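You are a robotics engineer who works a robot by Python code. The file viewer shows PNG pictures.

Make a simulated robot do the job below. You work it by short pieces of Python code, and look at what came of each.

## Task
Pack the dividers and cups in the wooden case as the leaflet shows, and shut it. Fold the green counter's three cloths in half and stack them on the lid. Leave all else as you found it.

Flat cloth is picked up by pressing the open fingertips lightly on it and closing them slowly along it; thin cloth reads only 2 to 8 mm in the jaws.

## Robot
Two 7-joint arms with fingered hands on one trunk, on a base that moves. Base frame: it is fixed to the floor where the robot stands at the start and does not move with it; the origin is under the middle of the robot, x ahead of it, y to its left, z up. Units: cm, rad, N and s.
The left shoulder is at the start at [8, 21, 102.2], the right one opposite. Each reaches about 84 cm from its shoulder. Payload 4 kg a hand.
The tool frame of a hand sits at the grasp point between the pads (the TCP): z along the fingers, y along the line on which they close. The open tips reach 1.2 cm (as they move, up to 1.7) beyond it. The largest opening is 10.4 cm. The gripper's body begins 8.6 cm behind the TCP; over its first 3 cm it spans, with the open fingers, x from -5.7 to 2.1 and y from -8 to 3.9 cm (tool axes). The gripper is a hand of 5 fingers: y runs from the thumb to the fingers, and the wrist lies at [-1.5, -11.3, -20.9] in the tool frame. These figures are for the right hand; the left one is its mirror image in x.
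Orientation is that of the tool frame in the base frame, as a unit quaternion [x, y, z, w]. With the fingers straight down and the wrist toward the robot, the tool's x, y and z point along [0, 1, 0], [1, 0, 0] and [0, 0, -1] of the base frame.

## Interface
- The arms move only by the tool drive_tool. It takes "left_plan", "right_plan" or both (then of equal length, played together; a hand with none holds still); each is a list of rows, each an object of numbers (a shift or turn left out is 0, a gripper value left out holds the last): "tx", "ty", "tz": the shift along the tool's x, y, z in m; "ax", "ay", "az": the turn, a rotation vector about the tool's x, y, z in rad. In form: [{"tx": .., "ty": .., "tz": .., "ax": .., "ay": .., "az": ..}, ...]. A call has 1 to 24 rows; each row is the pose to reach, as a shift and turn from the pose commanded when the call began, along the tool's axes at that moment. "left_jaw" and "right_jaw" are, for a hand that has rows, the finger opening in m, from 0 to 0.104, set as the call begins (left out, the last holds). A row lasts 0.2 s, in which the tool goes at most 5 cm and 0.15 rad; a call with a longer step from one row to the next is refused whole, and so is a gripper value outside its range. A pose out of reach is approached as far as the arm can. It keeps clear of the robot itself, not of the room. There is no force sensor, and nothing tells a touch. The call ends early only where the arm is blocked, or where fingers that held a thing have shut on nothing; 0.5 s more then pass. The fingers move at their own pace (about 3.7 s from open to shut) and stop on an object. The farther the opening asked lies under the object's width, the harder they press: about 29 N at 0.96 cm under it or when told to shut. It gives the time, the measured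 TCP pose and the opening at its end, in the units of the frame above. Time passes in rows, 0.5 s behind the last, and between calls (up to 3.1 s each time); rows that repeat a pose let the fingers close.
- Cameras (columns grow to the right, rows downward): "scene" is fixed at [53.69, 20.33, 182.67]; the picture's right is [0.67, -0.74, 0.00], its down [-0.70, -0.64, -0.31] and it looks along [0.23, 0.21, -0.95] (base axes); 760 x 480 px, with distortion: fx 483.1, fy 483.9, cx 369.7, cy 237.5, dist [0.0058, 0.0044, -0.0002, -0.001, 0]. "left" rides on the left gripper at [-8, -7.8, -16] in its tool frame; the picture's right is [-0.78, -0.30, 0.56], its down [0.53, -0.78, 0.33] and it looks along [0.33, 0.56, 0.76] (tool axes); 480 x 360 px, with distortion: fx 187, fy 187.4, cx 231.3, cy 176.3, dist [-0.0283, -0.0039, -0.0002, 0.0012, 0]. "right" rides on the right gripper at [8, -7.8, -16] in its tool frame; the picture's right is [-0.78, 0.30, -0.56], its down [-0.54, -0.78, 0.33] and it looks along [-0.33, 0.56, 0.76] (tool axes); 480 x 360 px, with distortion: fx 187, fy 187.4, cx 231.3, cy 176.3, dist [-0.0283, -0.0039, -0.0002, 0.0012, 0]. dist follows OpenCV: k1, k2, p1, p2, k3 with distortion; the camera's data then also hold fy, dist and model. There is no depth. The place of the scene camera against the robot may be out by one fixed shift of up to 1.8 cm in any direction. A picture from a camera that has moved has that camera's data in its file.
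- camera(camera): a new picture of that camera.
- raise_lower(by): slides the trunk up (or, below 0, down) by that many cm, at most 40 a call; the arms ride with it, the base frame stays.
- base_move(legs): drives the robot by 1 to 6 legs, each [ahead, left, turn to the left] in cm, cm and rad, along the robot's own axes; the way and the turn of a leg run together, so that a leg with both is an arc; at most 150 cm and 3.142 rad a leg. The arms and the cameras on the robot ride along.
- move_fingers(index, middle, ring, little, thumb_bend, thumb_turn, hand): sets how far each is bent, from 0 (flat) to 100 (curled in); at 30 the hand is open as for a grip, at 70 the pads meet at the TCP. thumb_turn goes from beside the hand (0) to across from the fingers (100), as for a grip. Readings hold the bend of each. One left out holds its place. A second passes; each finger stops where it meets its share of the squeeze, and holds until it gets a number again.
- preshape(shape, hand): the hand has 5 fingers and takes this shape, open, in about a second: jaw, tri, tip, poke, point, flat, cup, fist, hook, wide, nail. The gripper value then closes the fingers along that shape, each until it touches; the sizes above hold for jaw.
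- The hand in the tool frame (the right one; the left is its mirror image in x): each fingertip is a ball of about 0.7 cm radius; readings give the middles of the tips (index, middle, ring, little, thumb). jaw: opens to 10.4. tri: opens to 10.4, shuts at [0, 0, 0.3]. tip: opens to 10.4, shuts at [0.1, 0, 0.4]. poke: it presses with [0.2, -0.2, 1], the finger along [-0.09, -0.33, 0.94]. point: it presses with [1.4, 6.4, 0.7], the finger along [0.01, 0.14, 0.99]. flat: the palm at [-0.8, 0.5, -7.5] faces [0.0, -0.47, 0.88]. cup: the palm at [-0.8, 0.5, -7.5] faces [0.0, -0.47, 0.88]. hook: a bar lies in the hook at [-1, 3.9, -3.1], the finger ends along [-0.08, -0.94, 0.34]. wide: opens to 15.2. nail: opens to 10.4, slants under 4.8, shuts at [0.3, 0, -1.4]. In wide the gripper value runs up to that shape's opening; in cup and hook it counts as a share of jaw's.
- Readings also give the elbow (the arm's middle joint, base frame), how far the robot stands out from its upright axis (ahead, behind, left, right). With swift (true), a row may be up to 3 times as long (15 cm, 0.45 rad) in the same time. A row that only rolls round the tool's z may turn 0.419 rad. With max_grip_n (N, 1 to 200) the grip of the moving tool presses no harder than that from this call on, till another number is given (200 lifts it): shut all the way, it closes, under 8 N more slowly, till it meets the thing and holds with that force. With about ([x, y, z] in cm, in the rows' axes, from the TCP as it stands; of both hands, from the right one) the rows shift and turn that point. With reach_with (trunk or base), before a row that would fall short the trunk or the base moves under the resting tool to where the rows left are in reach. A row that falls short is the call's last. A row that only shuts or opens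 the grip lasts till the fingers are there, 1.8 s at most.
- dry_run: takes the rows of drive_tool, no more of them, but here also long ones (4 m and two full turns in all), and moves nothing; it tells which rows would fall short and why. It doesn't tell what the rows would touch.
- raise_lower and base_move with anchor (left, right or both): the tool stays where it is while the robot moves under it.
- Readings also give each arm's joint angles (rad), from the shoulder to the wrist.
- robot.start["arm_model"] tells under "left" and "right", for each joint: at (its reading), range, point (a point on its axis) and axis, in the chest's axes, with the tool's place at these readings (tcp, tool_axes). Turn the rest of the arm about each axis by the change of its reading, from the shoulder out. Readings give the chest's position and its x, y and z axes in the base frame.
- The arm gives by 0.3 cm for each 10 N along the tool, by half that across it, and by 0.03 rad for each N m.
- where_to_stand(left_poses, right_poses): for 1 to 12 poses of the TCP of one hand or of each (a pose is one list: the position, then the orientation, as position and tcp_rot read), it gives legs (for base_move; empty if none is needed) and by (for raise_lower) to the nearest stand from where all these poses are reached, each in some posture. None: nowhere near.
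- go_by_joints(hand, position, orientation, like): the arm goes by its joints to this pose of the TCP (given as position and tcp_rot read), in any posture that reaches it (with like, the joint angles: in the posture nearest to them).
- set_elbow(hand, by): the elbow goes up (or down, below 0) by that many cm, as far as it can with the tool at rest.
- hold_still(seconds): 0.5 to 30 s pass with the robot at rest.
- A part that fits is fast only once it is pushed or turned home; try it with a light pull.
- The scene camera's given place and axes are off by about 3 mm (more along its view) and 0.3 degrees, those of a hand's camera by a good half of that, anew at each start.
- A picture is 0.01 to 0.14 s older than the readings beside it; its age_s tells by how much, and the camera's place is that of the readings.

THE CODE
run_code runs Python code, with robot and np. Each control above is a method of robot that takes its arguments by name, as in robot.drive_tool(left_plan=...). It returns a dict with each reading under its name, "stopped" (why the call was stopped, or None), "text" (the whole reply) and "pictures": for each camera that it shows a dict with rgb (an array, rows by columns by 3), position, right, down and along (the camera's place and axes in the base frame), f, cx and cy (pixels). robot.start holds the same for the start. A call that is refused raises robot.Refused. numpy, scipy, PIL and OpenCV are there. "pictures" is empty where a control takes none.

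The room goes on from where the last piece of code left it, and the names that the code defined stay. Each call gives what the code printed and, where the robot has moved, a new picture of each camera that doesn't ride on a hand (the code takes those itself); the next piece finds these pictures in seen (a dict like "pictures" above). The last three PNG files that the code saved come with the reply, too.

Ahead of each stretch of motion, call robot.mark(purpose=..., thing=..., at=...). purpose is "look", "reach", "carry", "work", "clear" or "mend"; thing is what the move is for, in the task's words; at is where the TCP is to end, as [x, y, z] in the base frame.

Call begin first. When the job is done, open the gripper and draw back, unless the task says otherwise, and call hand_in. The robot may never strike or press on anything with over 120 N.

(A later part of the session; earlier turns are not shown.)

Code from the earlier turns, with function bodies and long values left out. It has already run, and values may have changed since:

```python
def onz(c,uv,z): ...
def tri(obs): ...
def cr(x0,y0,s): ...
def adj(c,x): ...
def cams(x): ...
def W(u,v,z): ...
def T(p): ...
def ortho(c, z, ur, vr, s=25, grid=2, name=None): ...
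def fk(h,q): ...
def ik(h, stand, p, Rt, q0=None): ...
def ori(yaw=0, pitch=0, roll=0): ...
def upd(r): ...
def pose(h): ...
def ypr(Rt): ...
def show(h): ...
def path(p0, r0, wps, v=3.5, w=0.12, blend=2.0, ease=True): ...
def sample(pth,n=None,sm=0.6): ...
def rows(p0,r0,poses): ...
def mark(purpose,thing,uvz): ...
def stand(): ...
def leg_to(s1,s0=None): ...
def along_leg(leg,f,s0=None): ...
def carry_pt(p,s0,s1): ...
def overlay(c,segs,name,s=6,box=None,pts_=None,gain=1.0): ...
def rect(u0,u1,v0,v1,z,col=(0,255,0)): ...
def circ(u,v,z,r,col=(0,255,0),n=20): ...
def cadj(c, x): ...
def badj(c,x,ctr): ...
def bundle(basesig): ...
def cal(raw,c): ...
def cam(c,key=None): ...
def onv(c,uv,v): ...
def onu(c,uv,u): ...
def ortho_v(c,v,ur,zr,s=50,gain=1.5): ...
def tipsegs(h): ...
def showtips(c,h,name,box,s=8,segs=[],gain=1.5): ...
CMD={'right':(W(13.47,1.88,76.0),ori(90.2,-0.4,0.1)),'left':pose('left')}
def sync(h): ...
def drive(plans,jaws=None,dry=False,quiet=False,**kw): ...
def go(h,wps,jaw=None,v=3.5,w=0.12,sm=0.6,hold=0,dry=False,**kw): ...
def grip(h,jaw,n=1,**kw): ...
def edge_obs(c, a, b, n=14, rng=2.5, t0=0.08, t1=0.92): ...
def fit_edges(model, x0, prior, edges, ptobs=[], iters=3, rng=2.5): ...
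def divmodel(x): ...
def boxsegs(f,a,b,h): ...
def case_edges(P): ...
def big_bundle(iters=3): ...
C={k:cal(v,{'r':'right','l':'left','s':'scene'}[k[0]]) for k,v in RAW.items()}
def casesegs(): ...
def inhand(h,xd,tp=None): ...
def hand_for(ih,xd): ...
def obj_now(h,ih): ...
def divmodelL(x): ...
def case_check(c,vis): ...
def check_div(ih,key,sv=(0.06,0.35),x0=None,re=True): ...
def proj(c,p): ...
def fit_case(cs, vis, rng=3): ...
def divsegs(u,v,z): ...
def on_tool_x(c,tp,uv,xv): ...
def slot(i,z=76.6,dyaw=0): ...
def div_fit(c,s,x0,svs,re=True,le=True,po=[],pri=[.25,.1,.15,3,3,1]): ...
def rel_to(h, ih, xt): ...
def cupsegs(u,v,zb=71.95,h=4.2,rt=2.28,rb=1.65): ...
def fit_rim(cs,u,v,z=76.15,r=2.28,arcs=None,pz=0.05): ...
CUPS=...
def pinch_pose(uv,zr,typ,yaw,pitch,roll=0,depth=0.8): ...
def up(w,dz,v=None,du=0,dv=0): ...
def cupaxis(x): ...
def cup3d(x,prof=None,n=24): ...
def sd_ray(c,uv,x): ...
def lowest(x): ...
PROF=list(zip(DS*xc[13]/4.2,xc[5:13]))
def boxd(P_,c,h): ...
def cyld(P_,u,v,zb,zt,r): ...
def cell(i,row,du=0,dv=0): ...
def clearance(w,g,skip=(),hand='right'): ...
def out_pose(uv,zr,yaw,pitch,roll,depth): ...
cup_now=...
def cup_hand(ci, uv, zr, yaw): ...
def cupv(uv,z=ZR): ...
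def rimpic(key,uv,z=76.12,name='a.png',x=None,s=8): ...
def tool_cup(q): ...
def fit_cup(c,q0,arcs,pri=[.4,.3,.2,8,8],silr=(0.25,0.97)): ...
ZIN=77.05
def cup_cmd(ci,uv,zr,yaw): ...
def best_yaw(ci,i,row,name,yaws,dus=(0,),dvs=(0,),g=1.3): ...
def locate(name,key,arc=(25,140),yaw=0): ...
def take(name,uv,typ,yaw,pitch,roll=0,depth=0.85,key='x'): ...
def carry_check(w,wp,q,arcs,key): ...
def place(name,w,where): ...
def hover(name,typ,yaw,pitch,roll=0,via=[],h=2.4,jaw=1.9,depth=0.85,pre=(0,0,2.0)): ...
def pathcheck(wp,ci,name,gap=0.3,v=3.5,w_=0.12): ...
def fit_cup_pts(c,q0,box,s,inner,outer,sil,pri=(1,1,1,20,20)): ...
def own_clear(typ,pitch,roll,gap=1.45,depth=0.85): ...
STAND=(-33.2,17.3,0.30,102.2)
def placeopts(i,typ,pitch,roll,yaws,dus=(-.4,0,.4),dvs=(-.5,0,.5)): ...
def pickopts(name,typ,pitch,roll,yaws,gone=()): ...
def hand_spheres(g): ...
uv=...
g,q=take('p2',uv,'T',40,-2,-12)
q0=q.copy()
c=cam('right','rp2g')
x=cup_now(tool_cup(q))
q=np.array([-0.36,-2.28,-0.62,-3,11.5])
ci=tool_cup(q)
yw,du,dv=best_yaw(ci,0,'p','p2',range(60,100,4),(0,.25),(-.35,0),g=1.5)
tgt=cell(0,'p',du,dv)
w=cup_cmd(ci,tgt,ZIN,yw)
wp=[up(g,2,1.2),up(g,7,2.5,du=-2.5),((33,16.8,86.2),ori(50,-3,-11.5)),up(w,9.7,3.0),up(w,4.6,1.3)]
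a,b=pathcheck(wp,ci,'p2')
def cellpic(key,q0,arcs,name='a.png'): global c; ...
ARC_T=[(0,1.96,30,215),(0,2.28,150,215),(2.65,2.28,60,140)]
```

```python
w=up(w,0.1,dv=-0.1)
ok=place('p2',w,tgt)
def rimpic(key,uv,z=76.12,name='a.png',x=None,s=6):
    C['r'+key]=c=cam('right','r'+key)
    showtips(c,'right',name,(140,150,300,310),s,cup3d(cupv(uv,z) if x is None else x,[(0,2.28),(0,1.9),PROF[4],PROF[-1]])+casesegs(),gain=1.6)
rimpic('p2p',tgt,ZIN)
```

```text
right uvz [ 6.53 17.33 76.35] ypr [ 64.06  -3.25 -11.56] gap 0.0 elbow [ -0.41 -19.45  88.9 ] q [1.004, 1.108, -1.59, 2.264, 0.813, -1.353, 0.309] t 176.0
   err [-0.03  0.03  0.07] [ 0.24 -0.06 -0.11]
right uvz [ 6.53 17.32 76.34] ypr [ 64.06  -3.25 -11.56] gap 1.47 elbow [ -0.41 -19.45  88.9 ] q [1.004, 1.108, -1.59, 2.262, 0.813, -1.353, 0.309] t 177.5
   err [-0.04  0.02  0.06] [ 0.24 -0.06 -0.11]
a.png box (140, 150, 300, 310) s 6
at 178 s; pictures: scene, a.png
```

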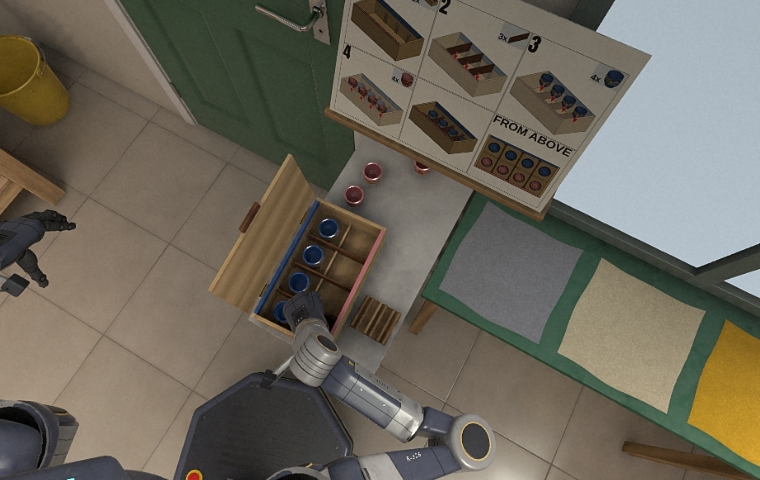

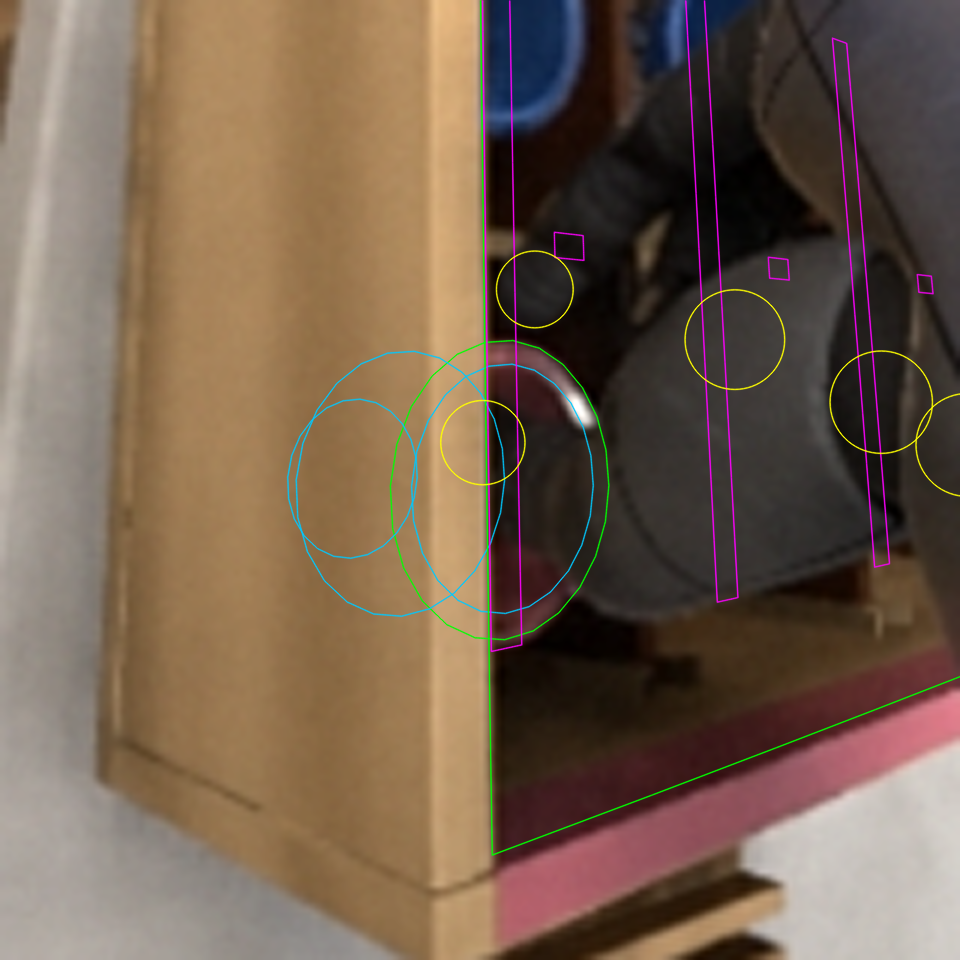

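```python
g=hover('p1','T',60,-2,-11,via=[up(w,2.5,1.1),up(w,7.8,2.5),((24,21,85),ori(62,-2,-11)),((34.5,24.2,84.2),ori(60,-2,-11),2.5)],jaw=1.5,pre=(-0.6,-0.3,2.2))
if np.linalg.norm(T(CMD['right'][0])-up(g,2.4)[0])<0.1: uv=locate('p1','p1h',yaw=60)
```

```text
path clearance (0.83, 'p1', 'thumb') at grip [(2.23, 'far', 'thumb'), (2.49, 'table', 'index'), (3.82, 'p3', 'ring')]
DRY 19 rows: every row is in reach
right uvz [37.5  25.66 78.02] ypr [ 60.15  -1.9  -11.06] gap 1.46 elbow [ 9.36 -4.01 94.8 ] q [0.354, 1.342, -1.199, 0.876, 1.182, -1.058, -0.372] t 182.1
   err [-0.03 -0.06  0.05] [-0.13 -0.06 -0.12]
p1 (36.35, 23.75) -> [36.23 23.67 76.13  1.96]
a.png box (150, 130, 300, 280) s 6
at 182 s; pictures: scene, a.png
```

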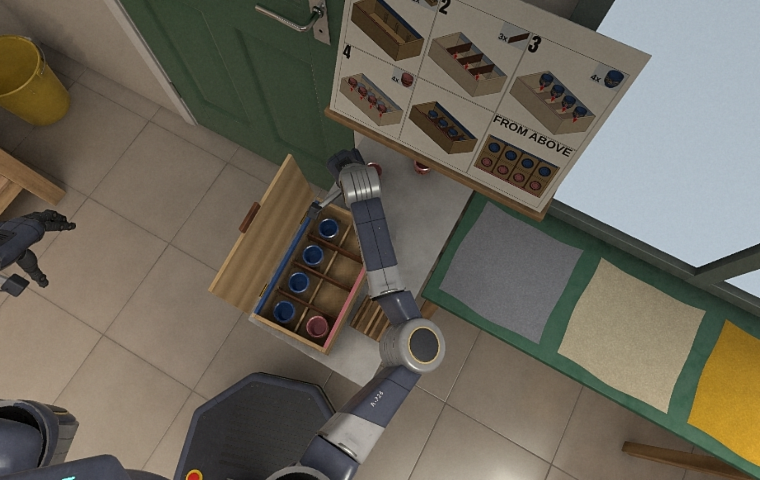

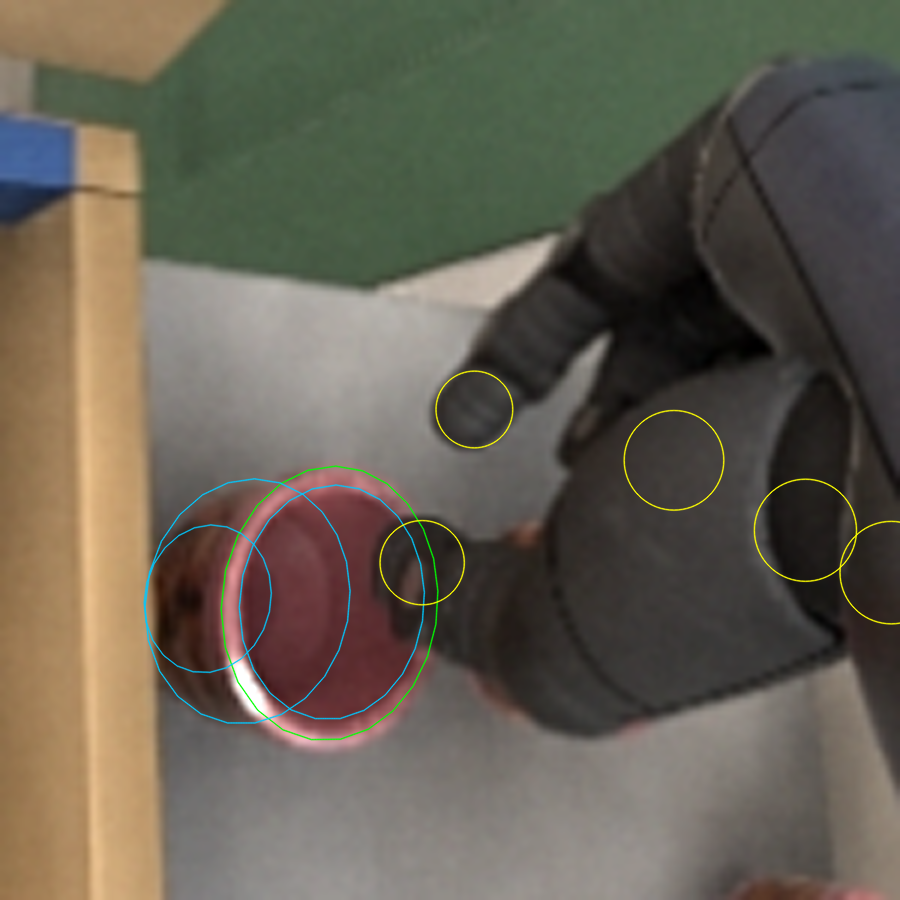

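```python
from scipy.ndimage import map_coordinates,gaussian_filter
from scipy.optimize import minimize
def projv(c,P):
    return np.array([proj(c,p) for p in P])
def ringfit(c,q0,rgb=None,arc=(25,205),pri=(.35,.15,.25,4,4)):
    p,r=pose('right');img=gaussian_filter((c['rgb'] if rgb is None else rgb)[...,0].astype(float),0.6);img=np.log(img+15)
    t=np.radians(np.arange(arc[0],arc[1],7))[:,None]
    def ring(q,d,rad):
        o,ax=tool_cup(q);e1=np.array([0,1.,0])-ax*ax[1];e1/=np.linalg.norm(e1);e2=np.cross(ax,e1);e2*=np.sign(e2[0])
        uv=projv(c,p+r.apply(o-ax*d+rad*(np.cos(t)*e1+np.sin(t)*e2)));return map_coordinates(img,uv.T[::-1],order=1)
    def f(q): return -np.minimum(ring(q,0.03,2.1)-ring(q,0.03,1.78),0.7).mean()*30+0.5*(((q-q0)/pri)**2).sum()
    st=sorted([(f(q0+[a,b,cc,0,0]),a,b,cc) for a in(-.5,-.25,0,.25,.5) for b in (-.15,0.15) for cc in (-.3,0,.3)])[0]
    x0=q0+[st[1],st[2],st[3],0,0]
    s=minimize(f,x0,method='Nelder-Mead',options=dict(maxfev=400,initial_simplex=np.vstack([x0,x0+np.diag([.12,.1,.12,2,2])])));print('ring fit',s.x,round(s.fun,1));return s.x
g,q=take('p1',uv,'T',60,-2,-11);q0=q.copy();print(q0)
c=cam('right','rp1g');C['rp1g']=c
q=ringfit(c,q0);ci=tool_cup(q);x=cup_now(ci);print(x)
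showtips(c,'right','a.png',(150,160,290,300),7,cup3d(x,[(0,2.28),(0,1.95),PROF[4],PROF[-1]]),gain=1.5)
```

```text
right uvz [37.48 25.6  75.61] ypr [ 60.14  -2.01 -11.08] gap 1.46 elbow [ 8.98 -3.91 93.5 ] q [0.353, 1.299, -1.206, 0.864, 1.159, -1.019, -0.386] t 183.5
   err [ 0.06 -0.03  0.04] [-0.02 -0.08 -0.13]
right uvz [37.48 25.6  75.62] ypr [ 60.15  -1.9  -11.06] gap 0.06 elbow [ 8.98 -3.91 93.5 ] q [0.353, 1.299, -1.206, 0.866, 1.159, -1.019, -0.384] t 185.0
   err [ 0.06 -0.03  0.05] [-0.13 -0.06 -0.12]
[[0.22, 0.6, 0.43], [-0.76, -0.29, -5.27], [-2.41, -0.62, -6.08], [-3.62, -0.71, -6.62], [-0.06, -0.74, 0.15]]
[ 0.03 -2.31 -0.45 -1.9  11.06]
ring fit [-0.43 -2.17 -0.71 -1.25 13.04] -18.2
[ 36.66  23.6   76.48 -11.93  87.92]
a.png box (150, 160, 290, 300) s 7
at 185 s; pictures: scene, a.png
```

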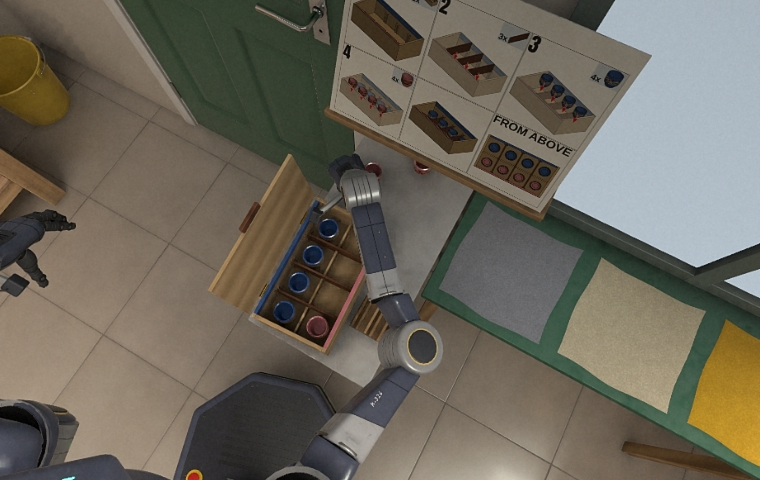

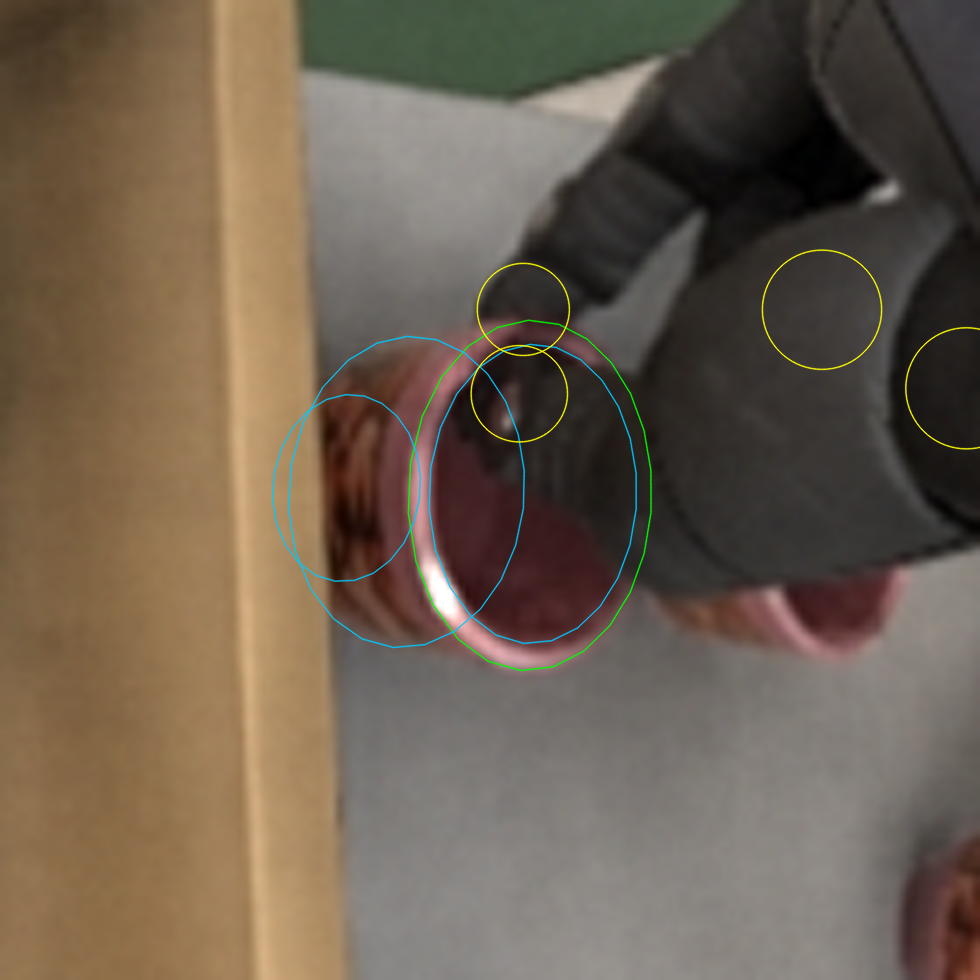

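```python
q[2]+=0.08;q[4]=12;ci=tool_cup(q)
yw,du,dv=best_yaw(ci,1,'p','p1',range(56,90,4),(-.25,0),(-.4,0),g=1.5)
tgt=cell(1,'p',du,dv);w=cup_cmd(ci,tgt,ZIN+0.05,yw)
wp=[up(g,2,1.2),up(g,6.5,2.5,du=-0.8,dv=-0.5),((34,23,86.4),ori(60,-2,-12),2.5),up(w,9.9,3.0),up(w,4.6,1.3)]
a,b=pathcheck(wp,ci,'p1')
if a>0.6 and b>0.8:
    mark('carry','pink cup',w[0])
    q1=carry_check(w,wp,q,ARC_T,'p1c');print(tgt)
```

```text
(np.float64(0.42207523584929246), 60, -0.25, -0.4) [(0.54, 'ridge', 'index'), (0.7, 'div1', 'index'), (1.18, 'b3', 'index')]
rows 19 hand (2.39, 'far', 'thumb') cup (1.16, 'pink')
DRY 19 rows: every row is in reach
right uvz [13.29 17.62 80.91] ypr [ 60.04  -1.51 -12.05] gap 0.07 elbow [  2.1  -18.41  91.7 ] q [0.92, 1.225, -1.368, 2.086, 0.984, -1.368, 0.244] t 189.2
   err [ 0.03 -0.04  0.04] [ 0.24 -0.06 -0.09]
cup in hand [-0.43 -2.16 -0.66 -2.89  9.67] n 38 cost 6.0
rim [  12.46   15.62   81.7  -179.83   87.25] foot [12.67 15.62 77.46]
a.png box (130, 140, 310, 320) s 6
(np.float64(12.3417116364075), np.float64(15.551042202841074))
at 189 s; pictures: scene, a.png
```

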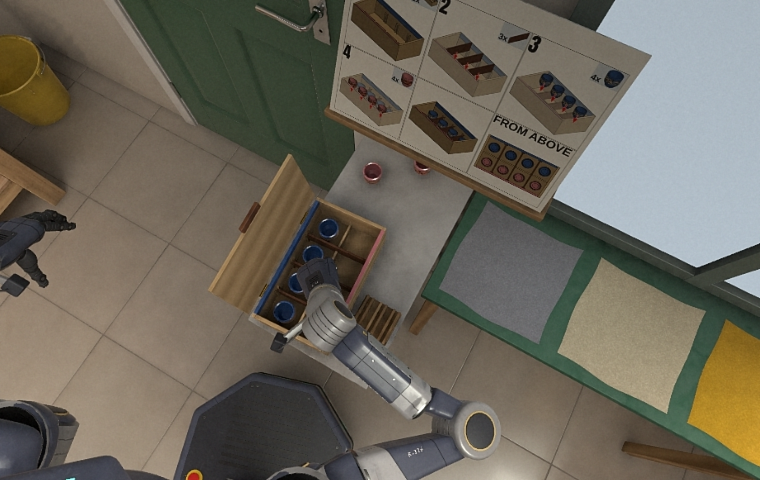

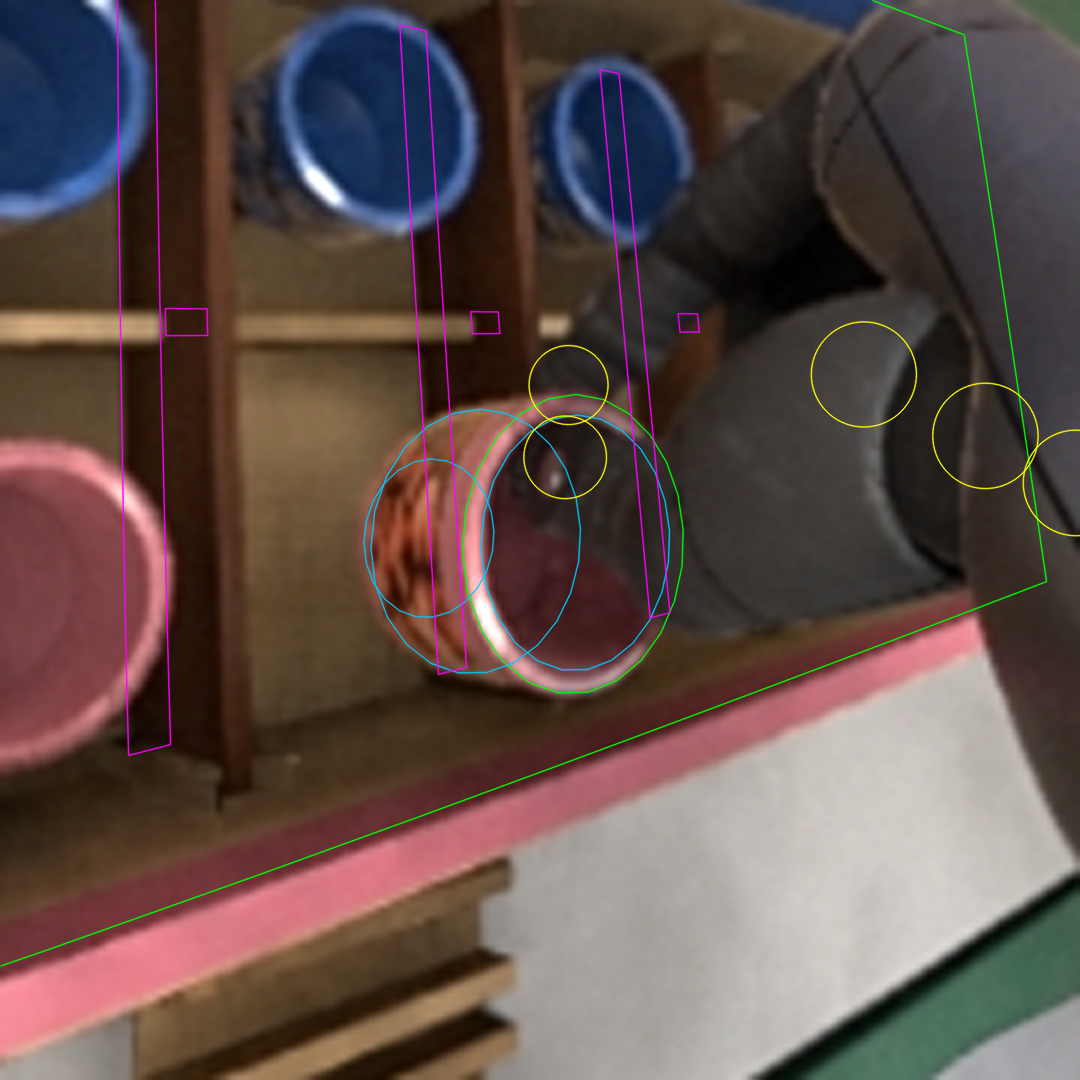

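```python
ok=place('p1',w,tgt)
rimpic('p1p',tgt,ZIN,name='b.png')
if ok:
    g=hover('p3','T',63,-1,-30,via=[up(w,2.5,1.1),up(w,7.8,2.5),((28,20,85),ori(64,-1,-20)),((38.5,23,82.3),ori(64,-1,-30),2.5)],jaw=1.5,pre=(-1.5,-0.5,0.9))
    if np.linalg.norm(T(CMD['right'][0])-up(g,2.4)[0])<0.1: uv=locate('p3','p3h',yaw=63)
```

```text
right uvz [13.25 17.64 76.36] ypr [ 60.05  -1.38 -12.15] gap 0.13 elbow [  0.27 -18.79  88.9 ] q [0.969, 1.114, -1.506, 2.07, 0.841, -1.281, 0.216] t 191.0
   err [-0.01 -0.02  0.09] [ 0.11 -0.15 -0.08]
right uvz [13.24 17.63 76.33] ypr [ 60.04  -1.51 -12.05] gap 1.46 elbow [  0.27 -18.79  88.9 ] q [0.969, 1.114, -1.506, 2.07, 0.841, -1.281, 0.216] t 192.5
   err [-0.02 -0.03  0.06] [ 0.24 -0.06 -0.09]
b.png box (140, 150, 300, 310) s 6
path clearance (0.82, 'p3', 'thumb') at grip [(2.52, 'table', 'index'), (3.6, 'ledge', 'wristb'), (3.63, 'lid', 'camb')]
DRY 18 rows: every row is in reach
right uvz [44.83 24.93 78.02] ypr [ 62.7   -0.96 -29.9 ] gap 1.46 elbow [ 9.75 -1.53 95.6 ] q [0.269, 1.368, -1.272, 0.705, 1.021, -0.829, -0.504] t 197.0
   err [-0.   -0.04  0.07] [0.11 0.11 0.29]
p3 (43.85, 22.9) -> [43.88 22.96 76.13  1.97]
a.png box (150, 130, 300, 280) s 6
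at 197 s; pictures: scene, b.png, a.png
```

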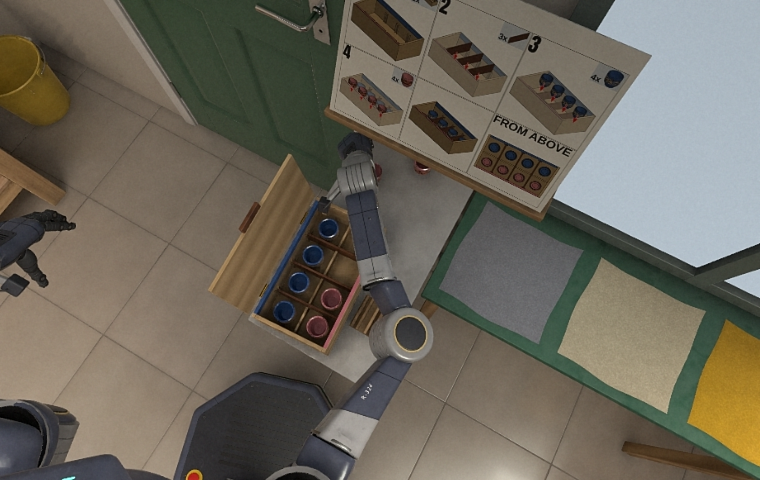

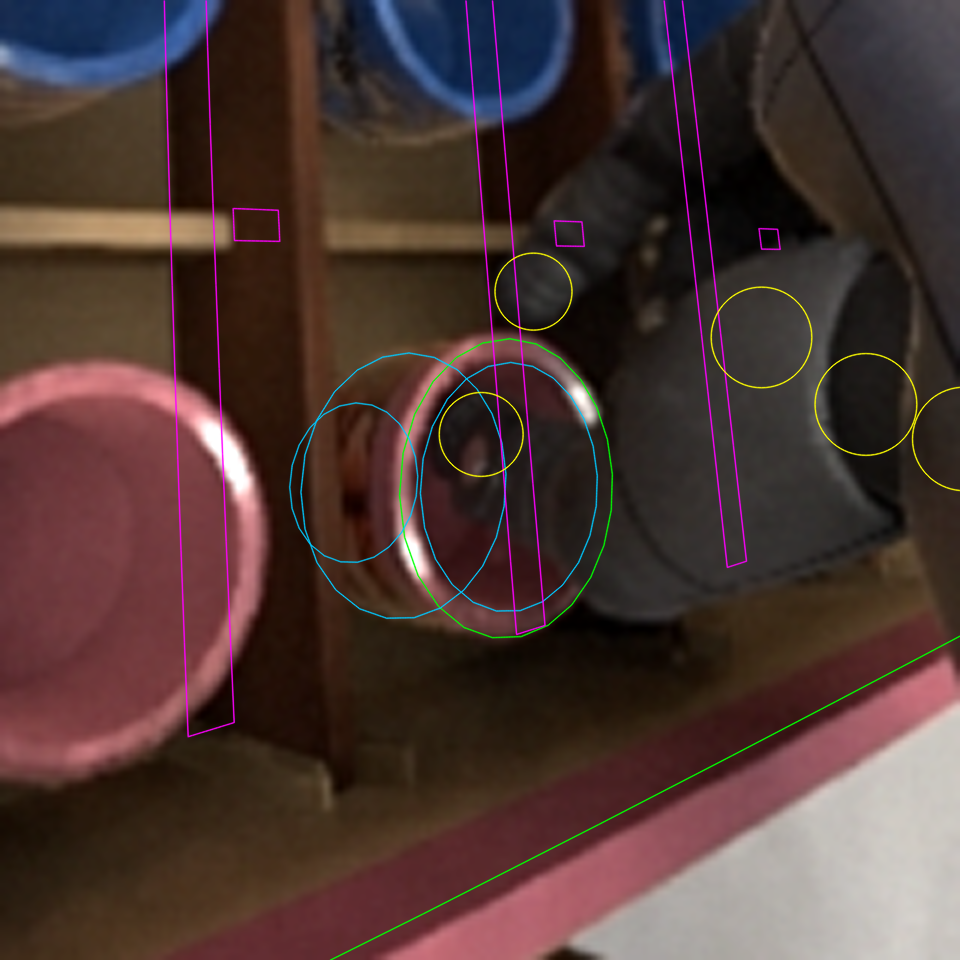

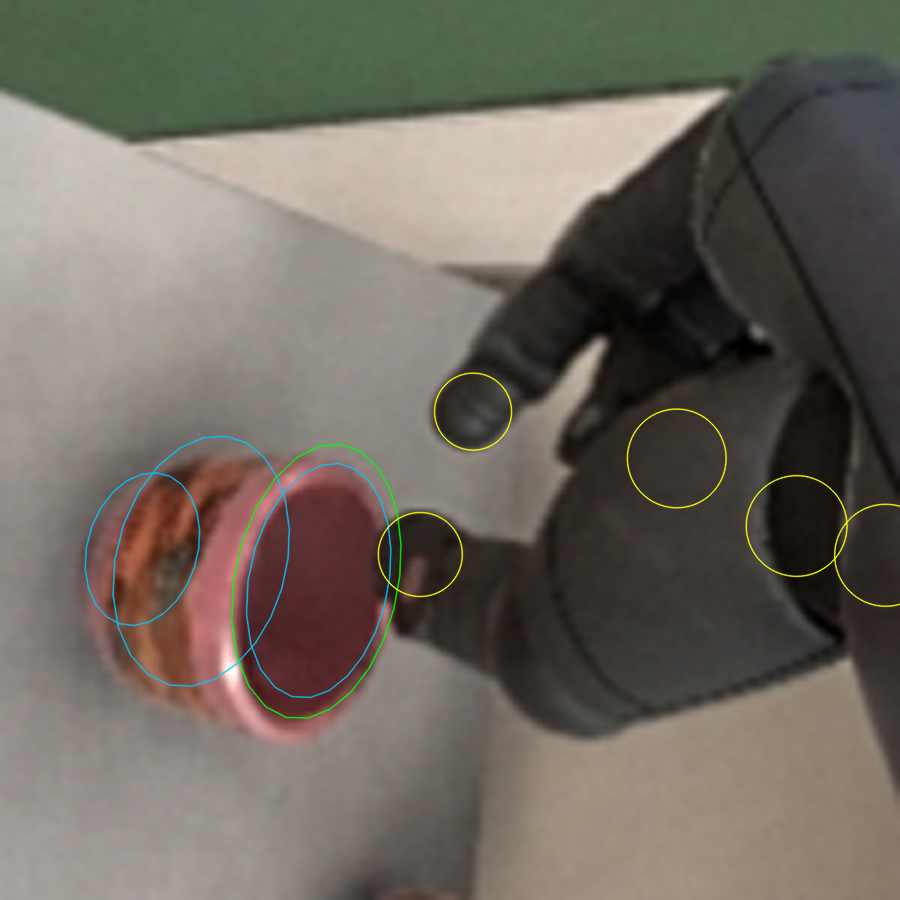

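```python
def locate2(name,key,yaw,arc=(-30,250)):
    global c
    c=cam('right','r'+key);C['r'+key]=c
    img=np.log(gaussian_filter(c['rgb'][...,0].astype(float),0.6)+15);t=np.radians(np.arange(yaw+arc[0],yaw+arc[1],7))
    def ring(x,rad): return map_coordinates(img,projv(c,[W(x[0]+rad*np.cos(a),x[1]+rad*np.sin(a),76.12) for a in t]).T[::-1],order=1)
    f=lambda x:-np.minimum(ring(x,2.12)-ring(x,1.75),0.7).mean()
    x0=np.array(CUPS[name]);st=min((f(x0+[a,b]),a,b) for a in np.arange(-.6,.61,.15) for b in np.arange(-.6,.61,.15));x0=x0+st[1:]
    x=minimize(f,x0,method='Nelder-Mead',options=dict(initial_simplex=np.vstack([x0,x0+np.eye(2)*.08]))).x;print(name,CUPS[name],'->',x,f(x))
    showtips(c,'right','a.png',(150,150,290,290),7,cup3d(cupv(x[:2],76.13),[(0,2.28),(0,1.95),PROF[4],PROF[-1]]),gain=1.5);return tuple(x[:2])
uv=locate2('p3','p3h',63)
```

```text
p3 (43.85, 22.9) -> [43.7  22.61] -0.46910317035955185
a.png box (150, 150, 290, 290) s 7
at 197 s; pictures: a.png
```

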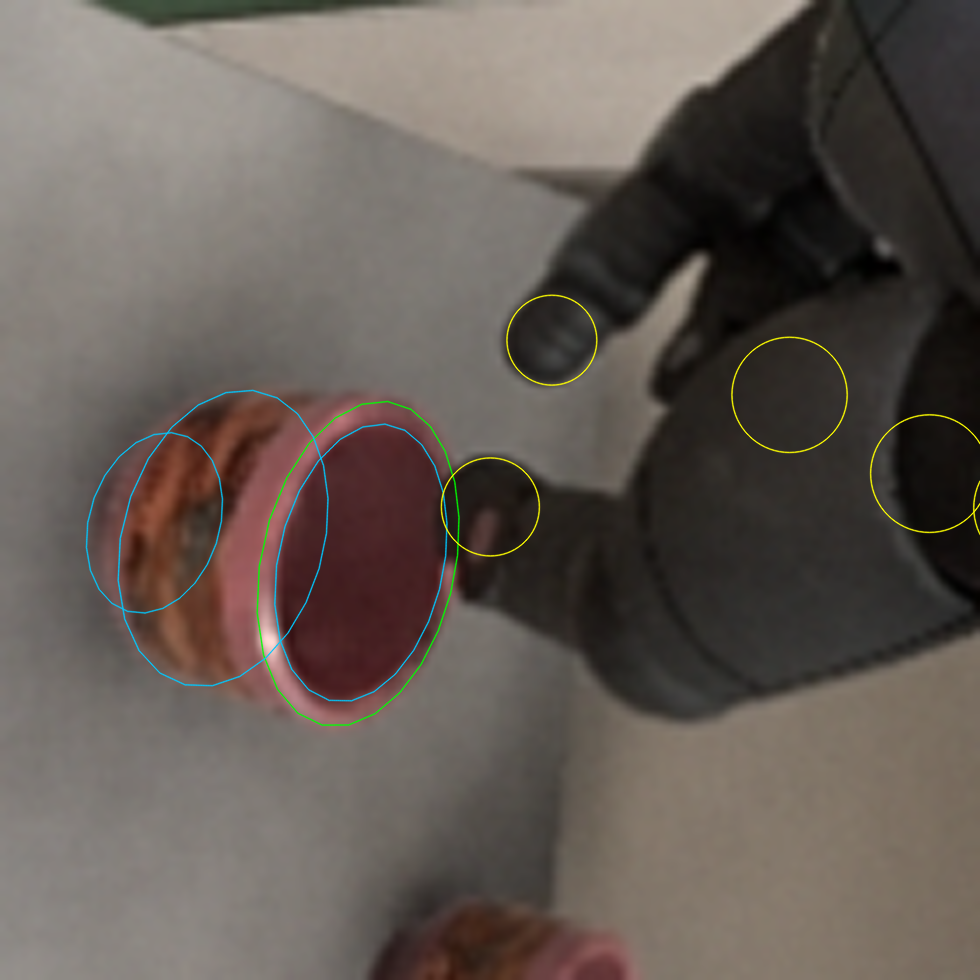

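```python
g,q=take('p3',uv,'T',63,-1,-30);q0=q.copy();print(q0)
c=cam('right','rp3g');C['rp3g']=c
q=ringfit(c,q0);ci=tool_cup(q);x=cup_now(ci);print(x)
showtips(c,'right','a.png',(150,160,290,300),7,cup3d(x,[(0,2.28),(0,1.95),PROF[4],PROF[-1]]),gain=1.5)
```

```text
right uvz [44.71 24.62 75.64] ypr [ 62.7   -0.94 -30.01] gap 1.46 elbow [ 9.41 -1.65 94.3 ] q [0.274, 1.325, -1.279, 0.702, 0.997, -0.789, -0.504] t 198.4
   err [ 0.02 -0.05  0.09] [ 0.1  -0.    0.29]
right uvz [44.72 24.62 75.64] ypr [ 62.7   -0.96 -29.9 ] gap 0.17 elbow [ 9.39 -1.75 94.3 ] q [0.274, 1.325, -1.279, 0.703, 0.997, -0.789, -0.504] t 199.9
   err [ 0.03 -0.05  0.09] [0.11 0.11 0.29]
[[0.1, 0.63, 0.38], [-0.79, -0.3, -5.3], [-2.53, -0.63, -6.1], [-3.6, -0.83, -6.67], [-0.01, -0.85, 0.22]]
[-0.24 -2.26 -0.38 -0.96 29.9 ]
ring fit [-0.38 -2.22 -0.51 -0.64 30.91] -17.7
[43.77 22.62 76.3  -9.76 88.94]
a.png box (150, 160, 290, 300) s 7
at 200 s; pictures: scene, a.png
```

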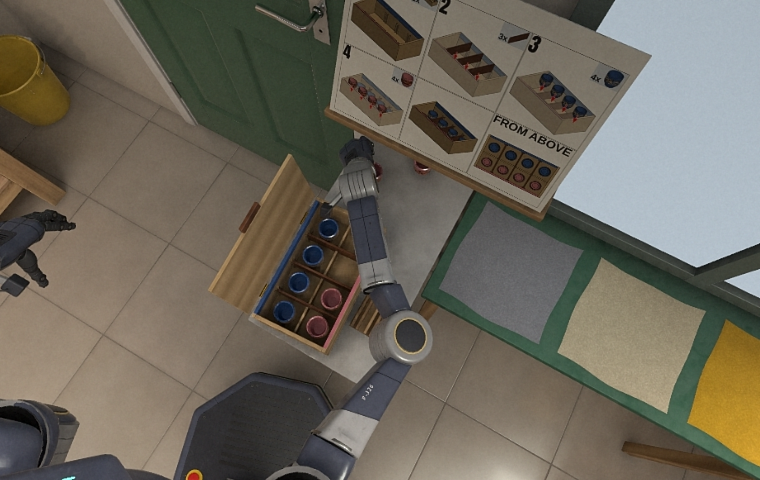

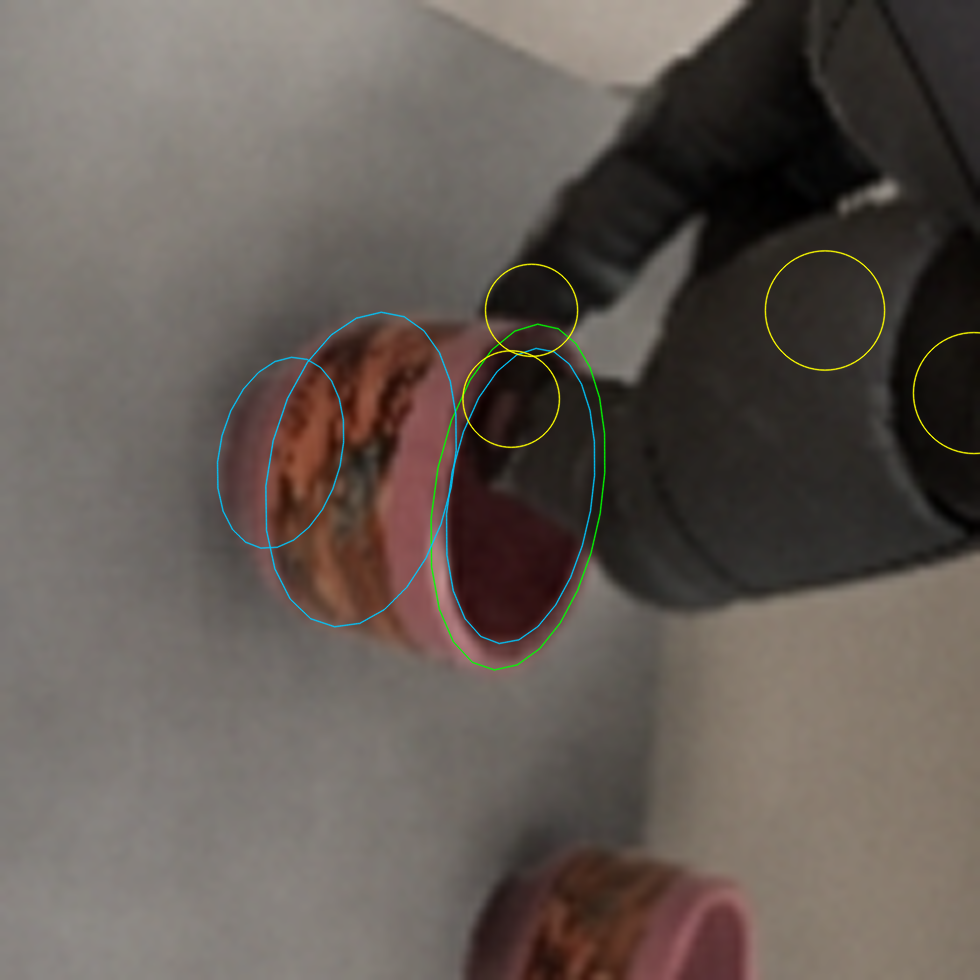

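```python
q[4]=30;ci=tool_cup(q)
yw,du,dv=best_yaw(ci,2,'p','p3',range(56,90,4),(-.25,0),(-.4,0),g=1.5)
tgt=cell(2,'p',du,dv);w=cup_cmd(ci,tgt,ZIN+0.03,yw)
wp=[up(g,2,1.2,du=-0.4),up(g,6.5,2.5,du=-4,dv=-1.8),((36,21,86.4),ori(63,-1,-30),2.5),up(w,10.1,3.0),up(w,4.6,1.3)]
a,b=pathcheck(wp,ci,'p3')
if a>0.6 and b>0.8:
    mark('carry','pink cup',w[0])
    q1=carry_check(w,wp,q,ARC_T,'p3c');print(tgt)
```

```text
(np.float64(0.5220752358492925), 60, -0.25, -0.4) [(0.64, 'div2', 'index'), (0.69, 'ridge', 'index'), (0.81, 'b2', 'index')]
rows 18 hand (3.0, 'table', 'index') cup (1.16, 'pink')
DRY 18 rows: every row is in reach
right uvz [20.56 18.05 81.02] ypr [ 60.24  -0.72 -30.31] gap 0.18 elbow [  4.44 -16.4   93.4 ] q [0.812, 1.279, -1.463, 1.976, 0.682, -1.312, 0.204] t 203.9
   err [-0.01  0.01  0.06] [-0.05 -0.31 -0.25]
cup in hand [-0.42 -2.29 -0.5  -1.85 28.85] n 37 cost 2.3
rim [  19.52   16.02   81.69 -171.83   88.15] foot [19.66 16.04 77.44]
a.png box (130, 140, 310, 320) s 6
(np.float64(19.42819656873684), np.float64(15.988913535391191))
at 204 s; pictures: scene, a.png
```

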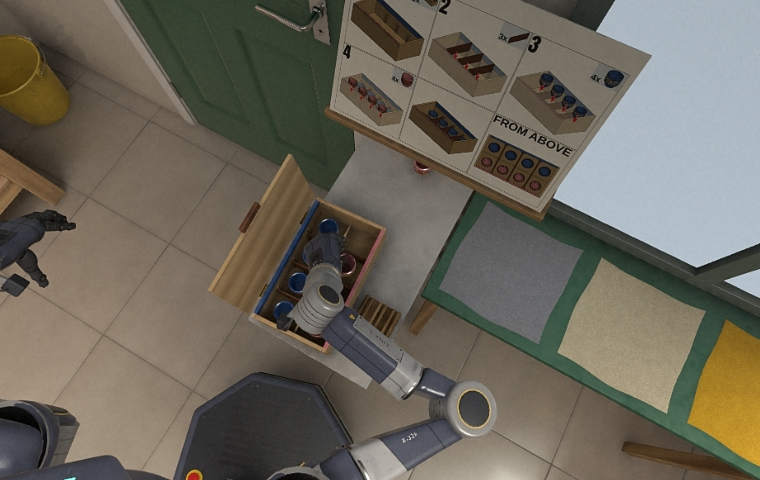

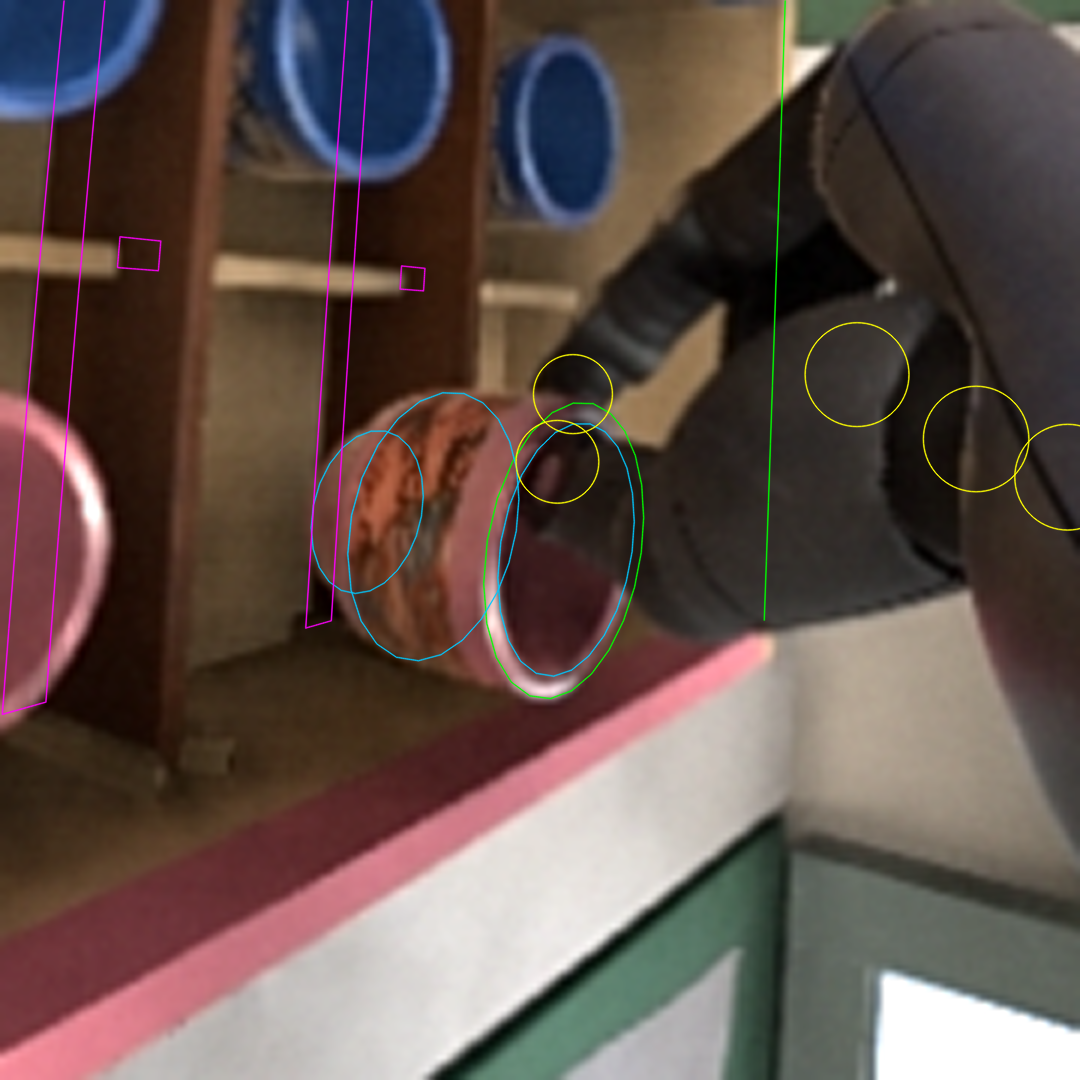

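```python
ok=place('p3',w,tgt)
rimpic('p3p',tgt,ZIN,name='b.png')
for pitch,roll,yaw in [(1,-42,53),(2,-41,52),(3,-40,52),(2,-43,50),(4,-38,50),(0,-44,52)]:
    gg=pinch_pose((51.9,13.2),76.15,'T',yaw,pitch,roll,0.8)
    print(pitch,roll,yaw,own_clear('T',pitch,roll,1.45,0.8),clearance(gg,1.5,('p4',)),clearance(up(gg,2.2),1.5,('p4',))[:2],ik('right',STAND,W(*gg[0]),gg[1])[1][3])
```

```text
right uvz [20.54 18.02 76.41] ypr [ 59.75  -0.71 -30.34] gap 0.18 elbow [  3.27 -16.53  91.  ] q [0.84, 1.185, -1.585, 1.95, 0.543, -1.234, 0.237] t 205.6
   err [-0.03 -0.03  0.05] [ 0.18 -0.34  0.18]
right uvz [20.54 18.01 76.44] ypr [ 59.75  -0.71 -30.34] gap 1.55 elbow [  3.27 -16.53  91.  ] q [0.84, 1.187, -1.585, 1.95, 0.543, -1.234, 0.237] t 207.1
   err [-0.03 -0.04  0.08] [ 0.18 -0.34  0.18]
b.png box (140, 150, 300, 310) s 6
1 -42 53 {'thumb': -0.02, 'index': 0.58, 'mid': 1.69} [(1.27, 'far', 'camb'), (1.91, 'wall', 'ring'), (2.7, 'table', 'index')] [(1.2, 'ledge', 'wristb'), (1.91, 'wall', 'ring')] 0.4060104032925093
2 -41 52 {'thumb': -0.02, 'index': 0.58, 'mid': 1.7} [(1.47, 'far', 'camb'), (1.83, 'wall', 'ring'), (2.72, 'table', 'thumb')] [(1.15, 'ledge', 'wristb'), (1.83, 'wall', 'ring')] 0.40362380153378996
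3 -40 52 {'thumb': -0.03, 'index': 0.57, 'mid': 1.71} [(1.56, 'far', 'camb'), (1.81, 'wall', 'ring'), (2.69, 'table', 'thumb')] [(1.11, 'ledge', 'wristb'), (1.81, 'wall', 'ring')] 0.41016474017057697
2 -43 50 {'thumb': -0.09, 'index': 0.58, 'mid': 1.66} [(1.26, 'far', 'camb'), (1.79, 'wall', 'mid'), (2.72, 'table', 'thumb')] [(1.75, 'ledge', 'wristb'), (1.79, 'wall', 'mid')] 0.4144309153569898
4 -38 50 {'thumb': -0.01, 'index': 0.57, 'mid': 1.74} [(1.6, 'wall', 'ring'), (2.08, 'far', 'camb'), (2.66, 'table', 'thumb')] [(0.81, 'ledge', 'wristb'), (1.6, 'wall', 'ring')] 0.38514506294180384
0 -44 52 {'thumb': -0.04, 'index': 0.58, 'mid': 1.66} [(1.08, 'far', 'camb'), (1.92, 'wall', 'ring'), (2.67, 'table', 'index')] [(1.56, 'ledge', 'wristb'), (1.92, 'wall', 'ring')] 0.4050332060453242
at 207 s; pictures: scene, b.png
```

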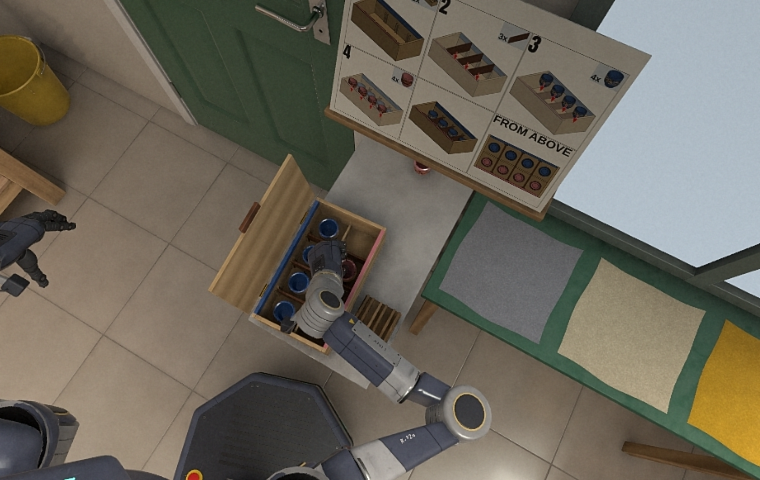

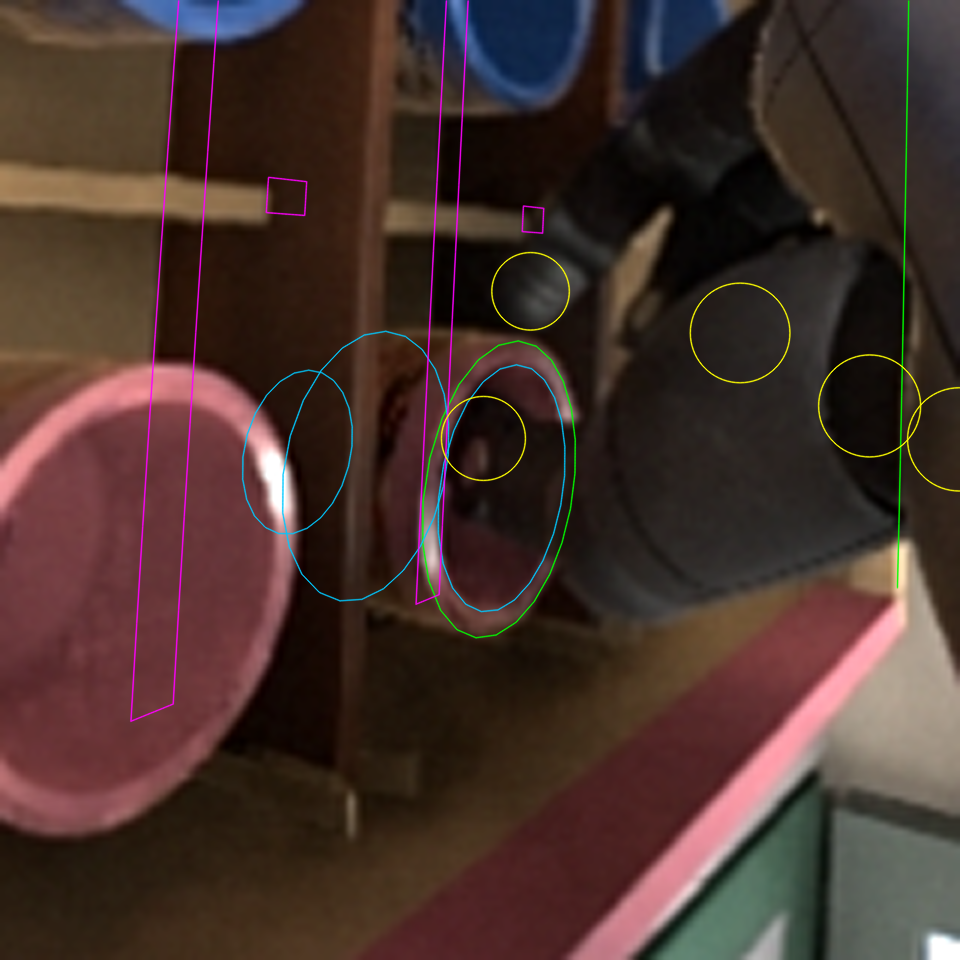

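```python
CUPS['p4']=(51.9,13.2)
g=hover('p4','T',51,2,-42,via=[up(w,2.5,1.1),up(w,7.8,2.5),((33,16.5,85),ori(57,0,-35)),((43,15.3,81.5),ori(52,2,-41),2.5)],jaw=1.5,h=2.2,depth=0.8,pre=(-2.2,0,0.5))
if np.linalg.norm(T(CMD['right'][0])-up(g,2.2)[0])<0.1: uv=locate2('p4','p4h',51)
```

```text
path clearance (0.6, 'p4', 'thumb') at grip [(1.4, 'far', 'camb'), (1.73, 'wall', 'ring'), (2.65, 'table', 'thumb')]
DRY 18 rows: every row is in reach
right uvz [53.19 14.98 77.9 ] ypr [ 51.18   2.05 -41.83] gap 1.57 elbow [ 9.76 -1.94 95.8 ] q [0.279, 1.374, -1.34, 0.473, 0.843, -0.6, -0.415] t 211.4
   err [-0.02 -0.08  0.12] [-0.16  0.17 -0.1 ]
p4 (51.9, 13.2) -> [52.   12.97] -0.321774561308347
a.png box (150, 150, 290, 290) s 7
at 211 s; pictures: scene, a.png
```

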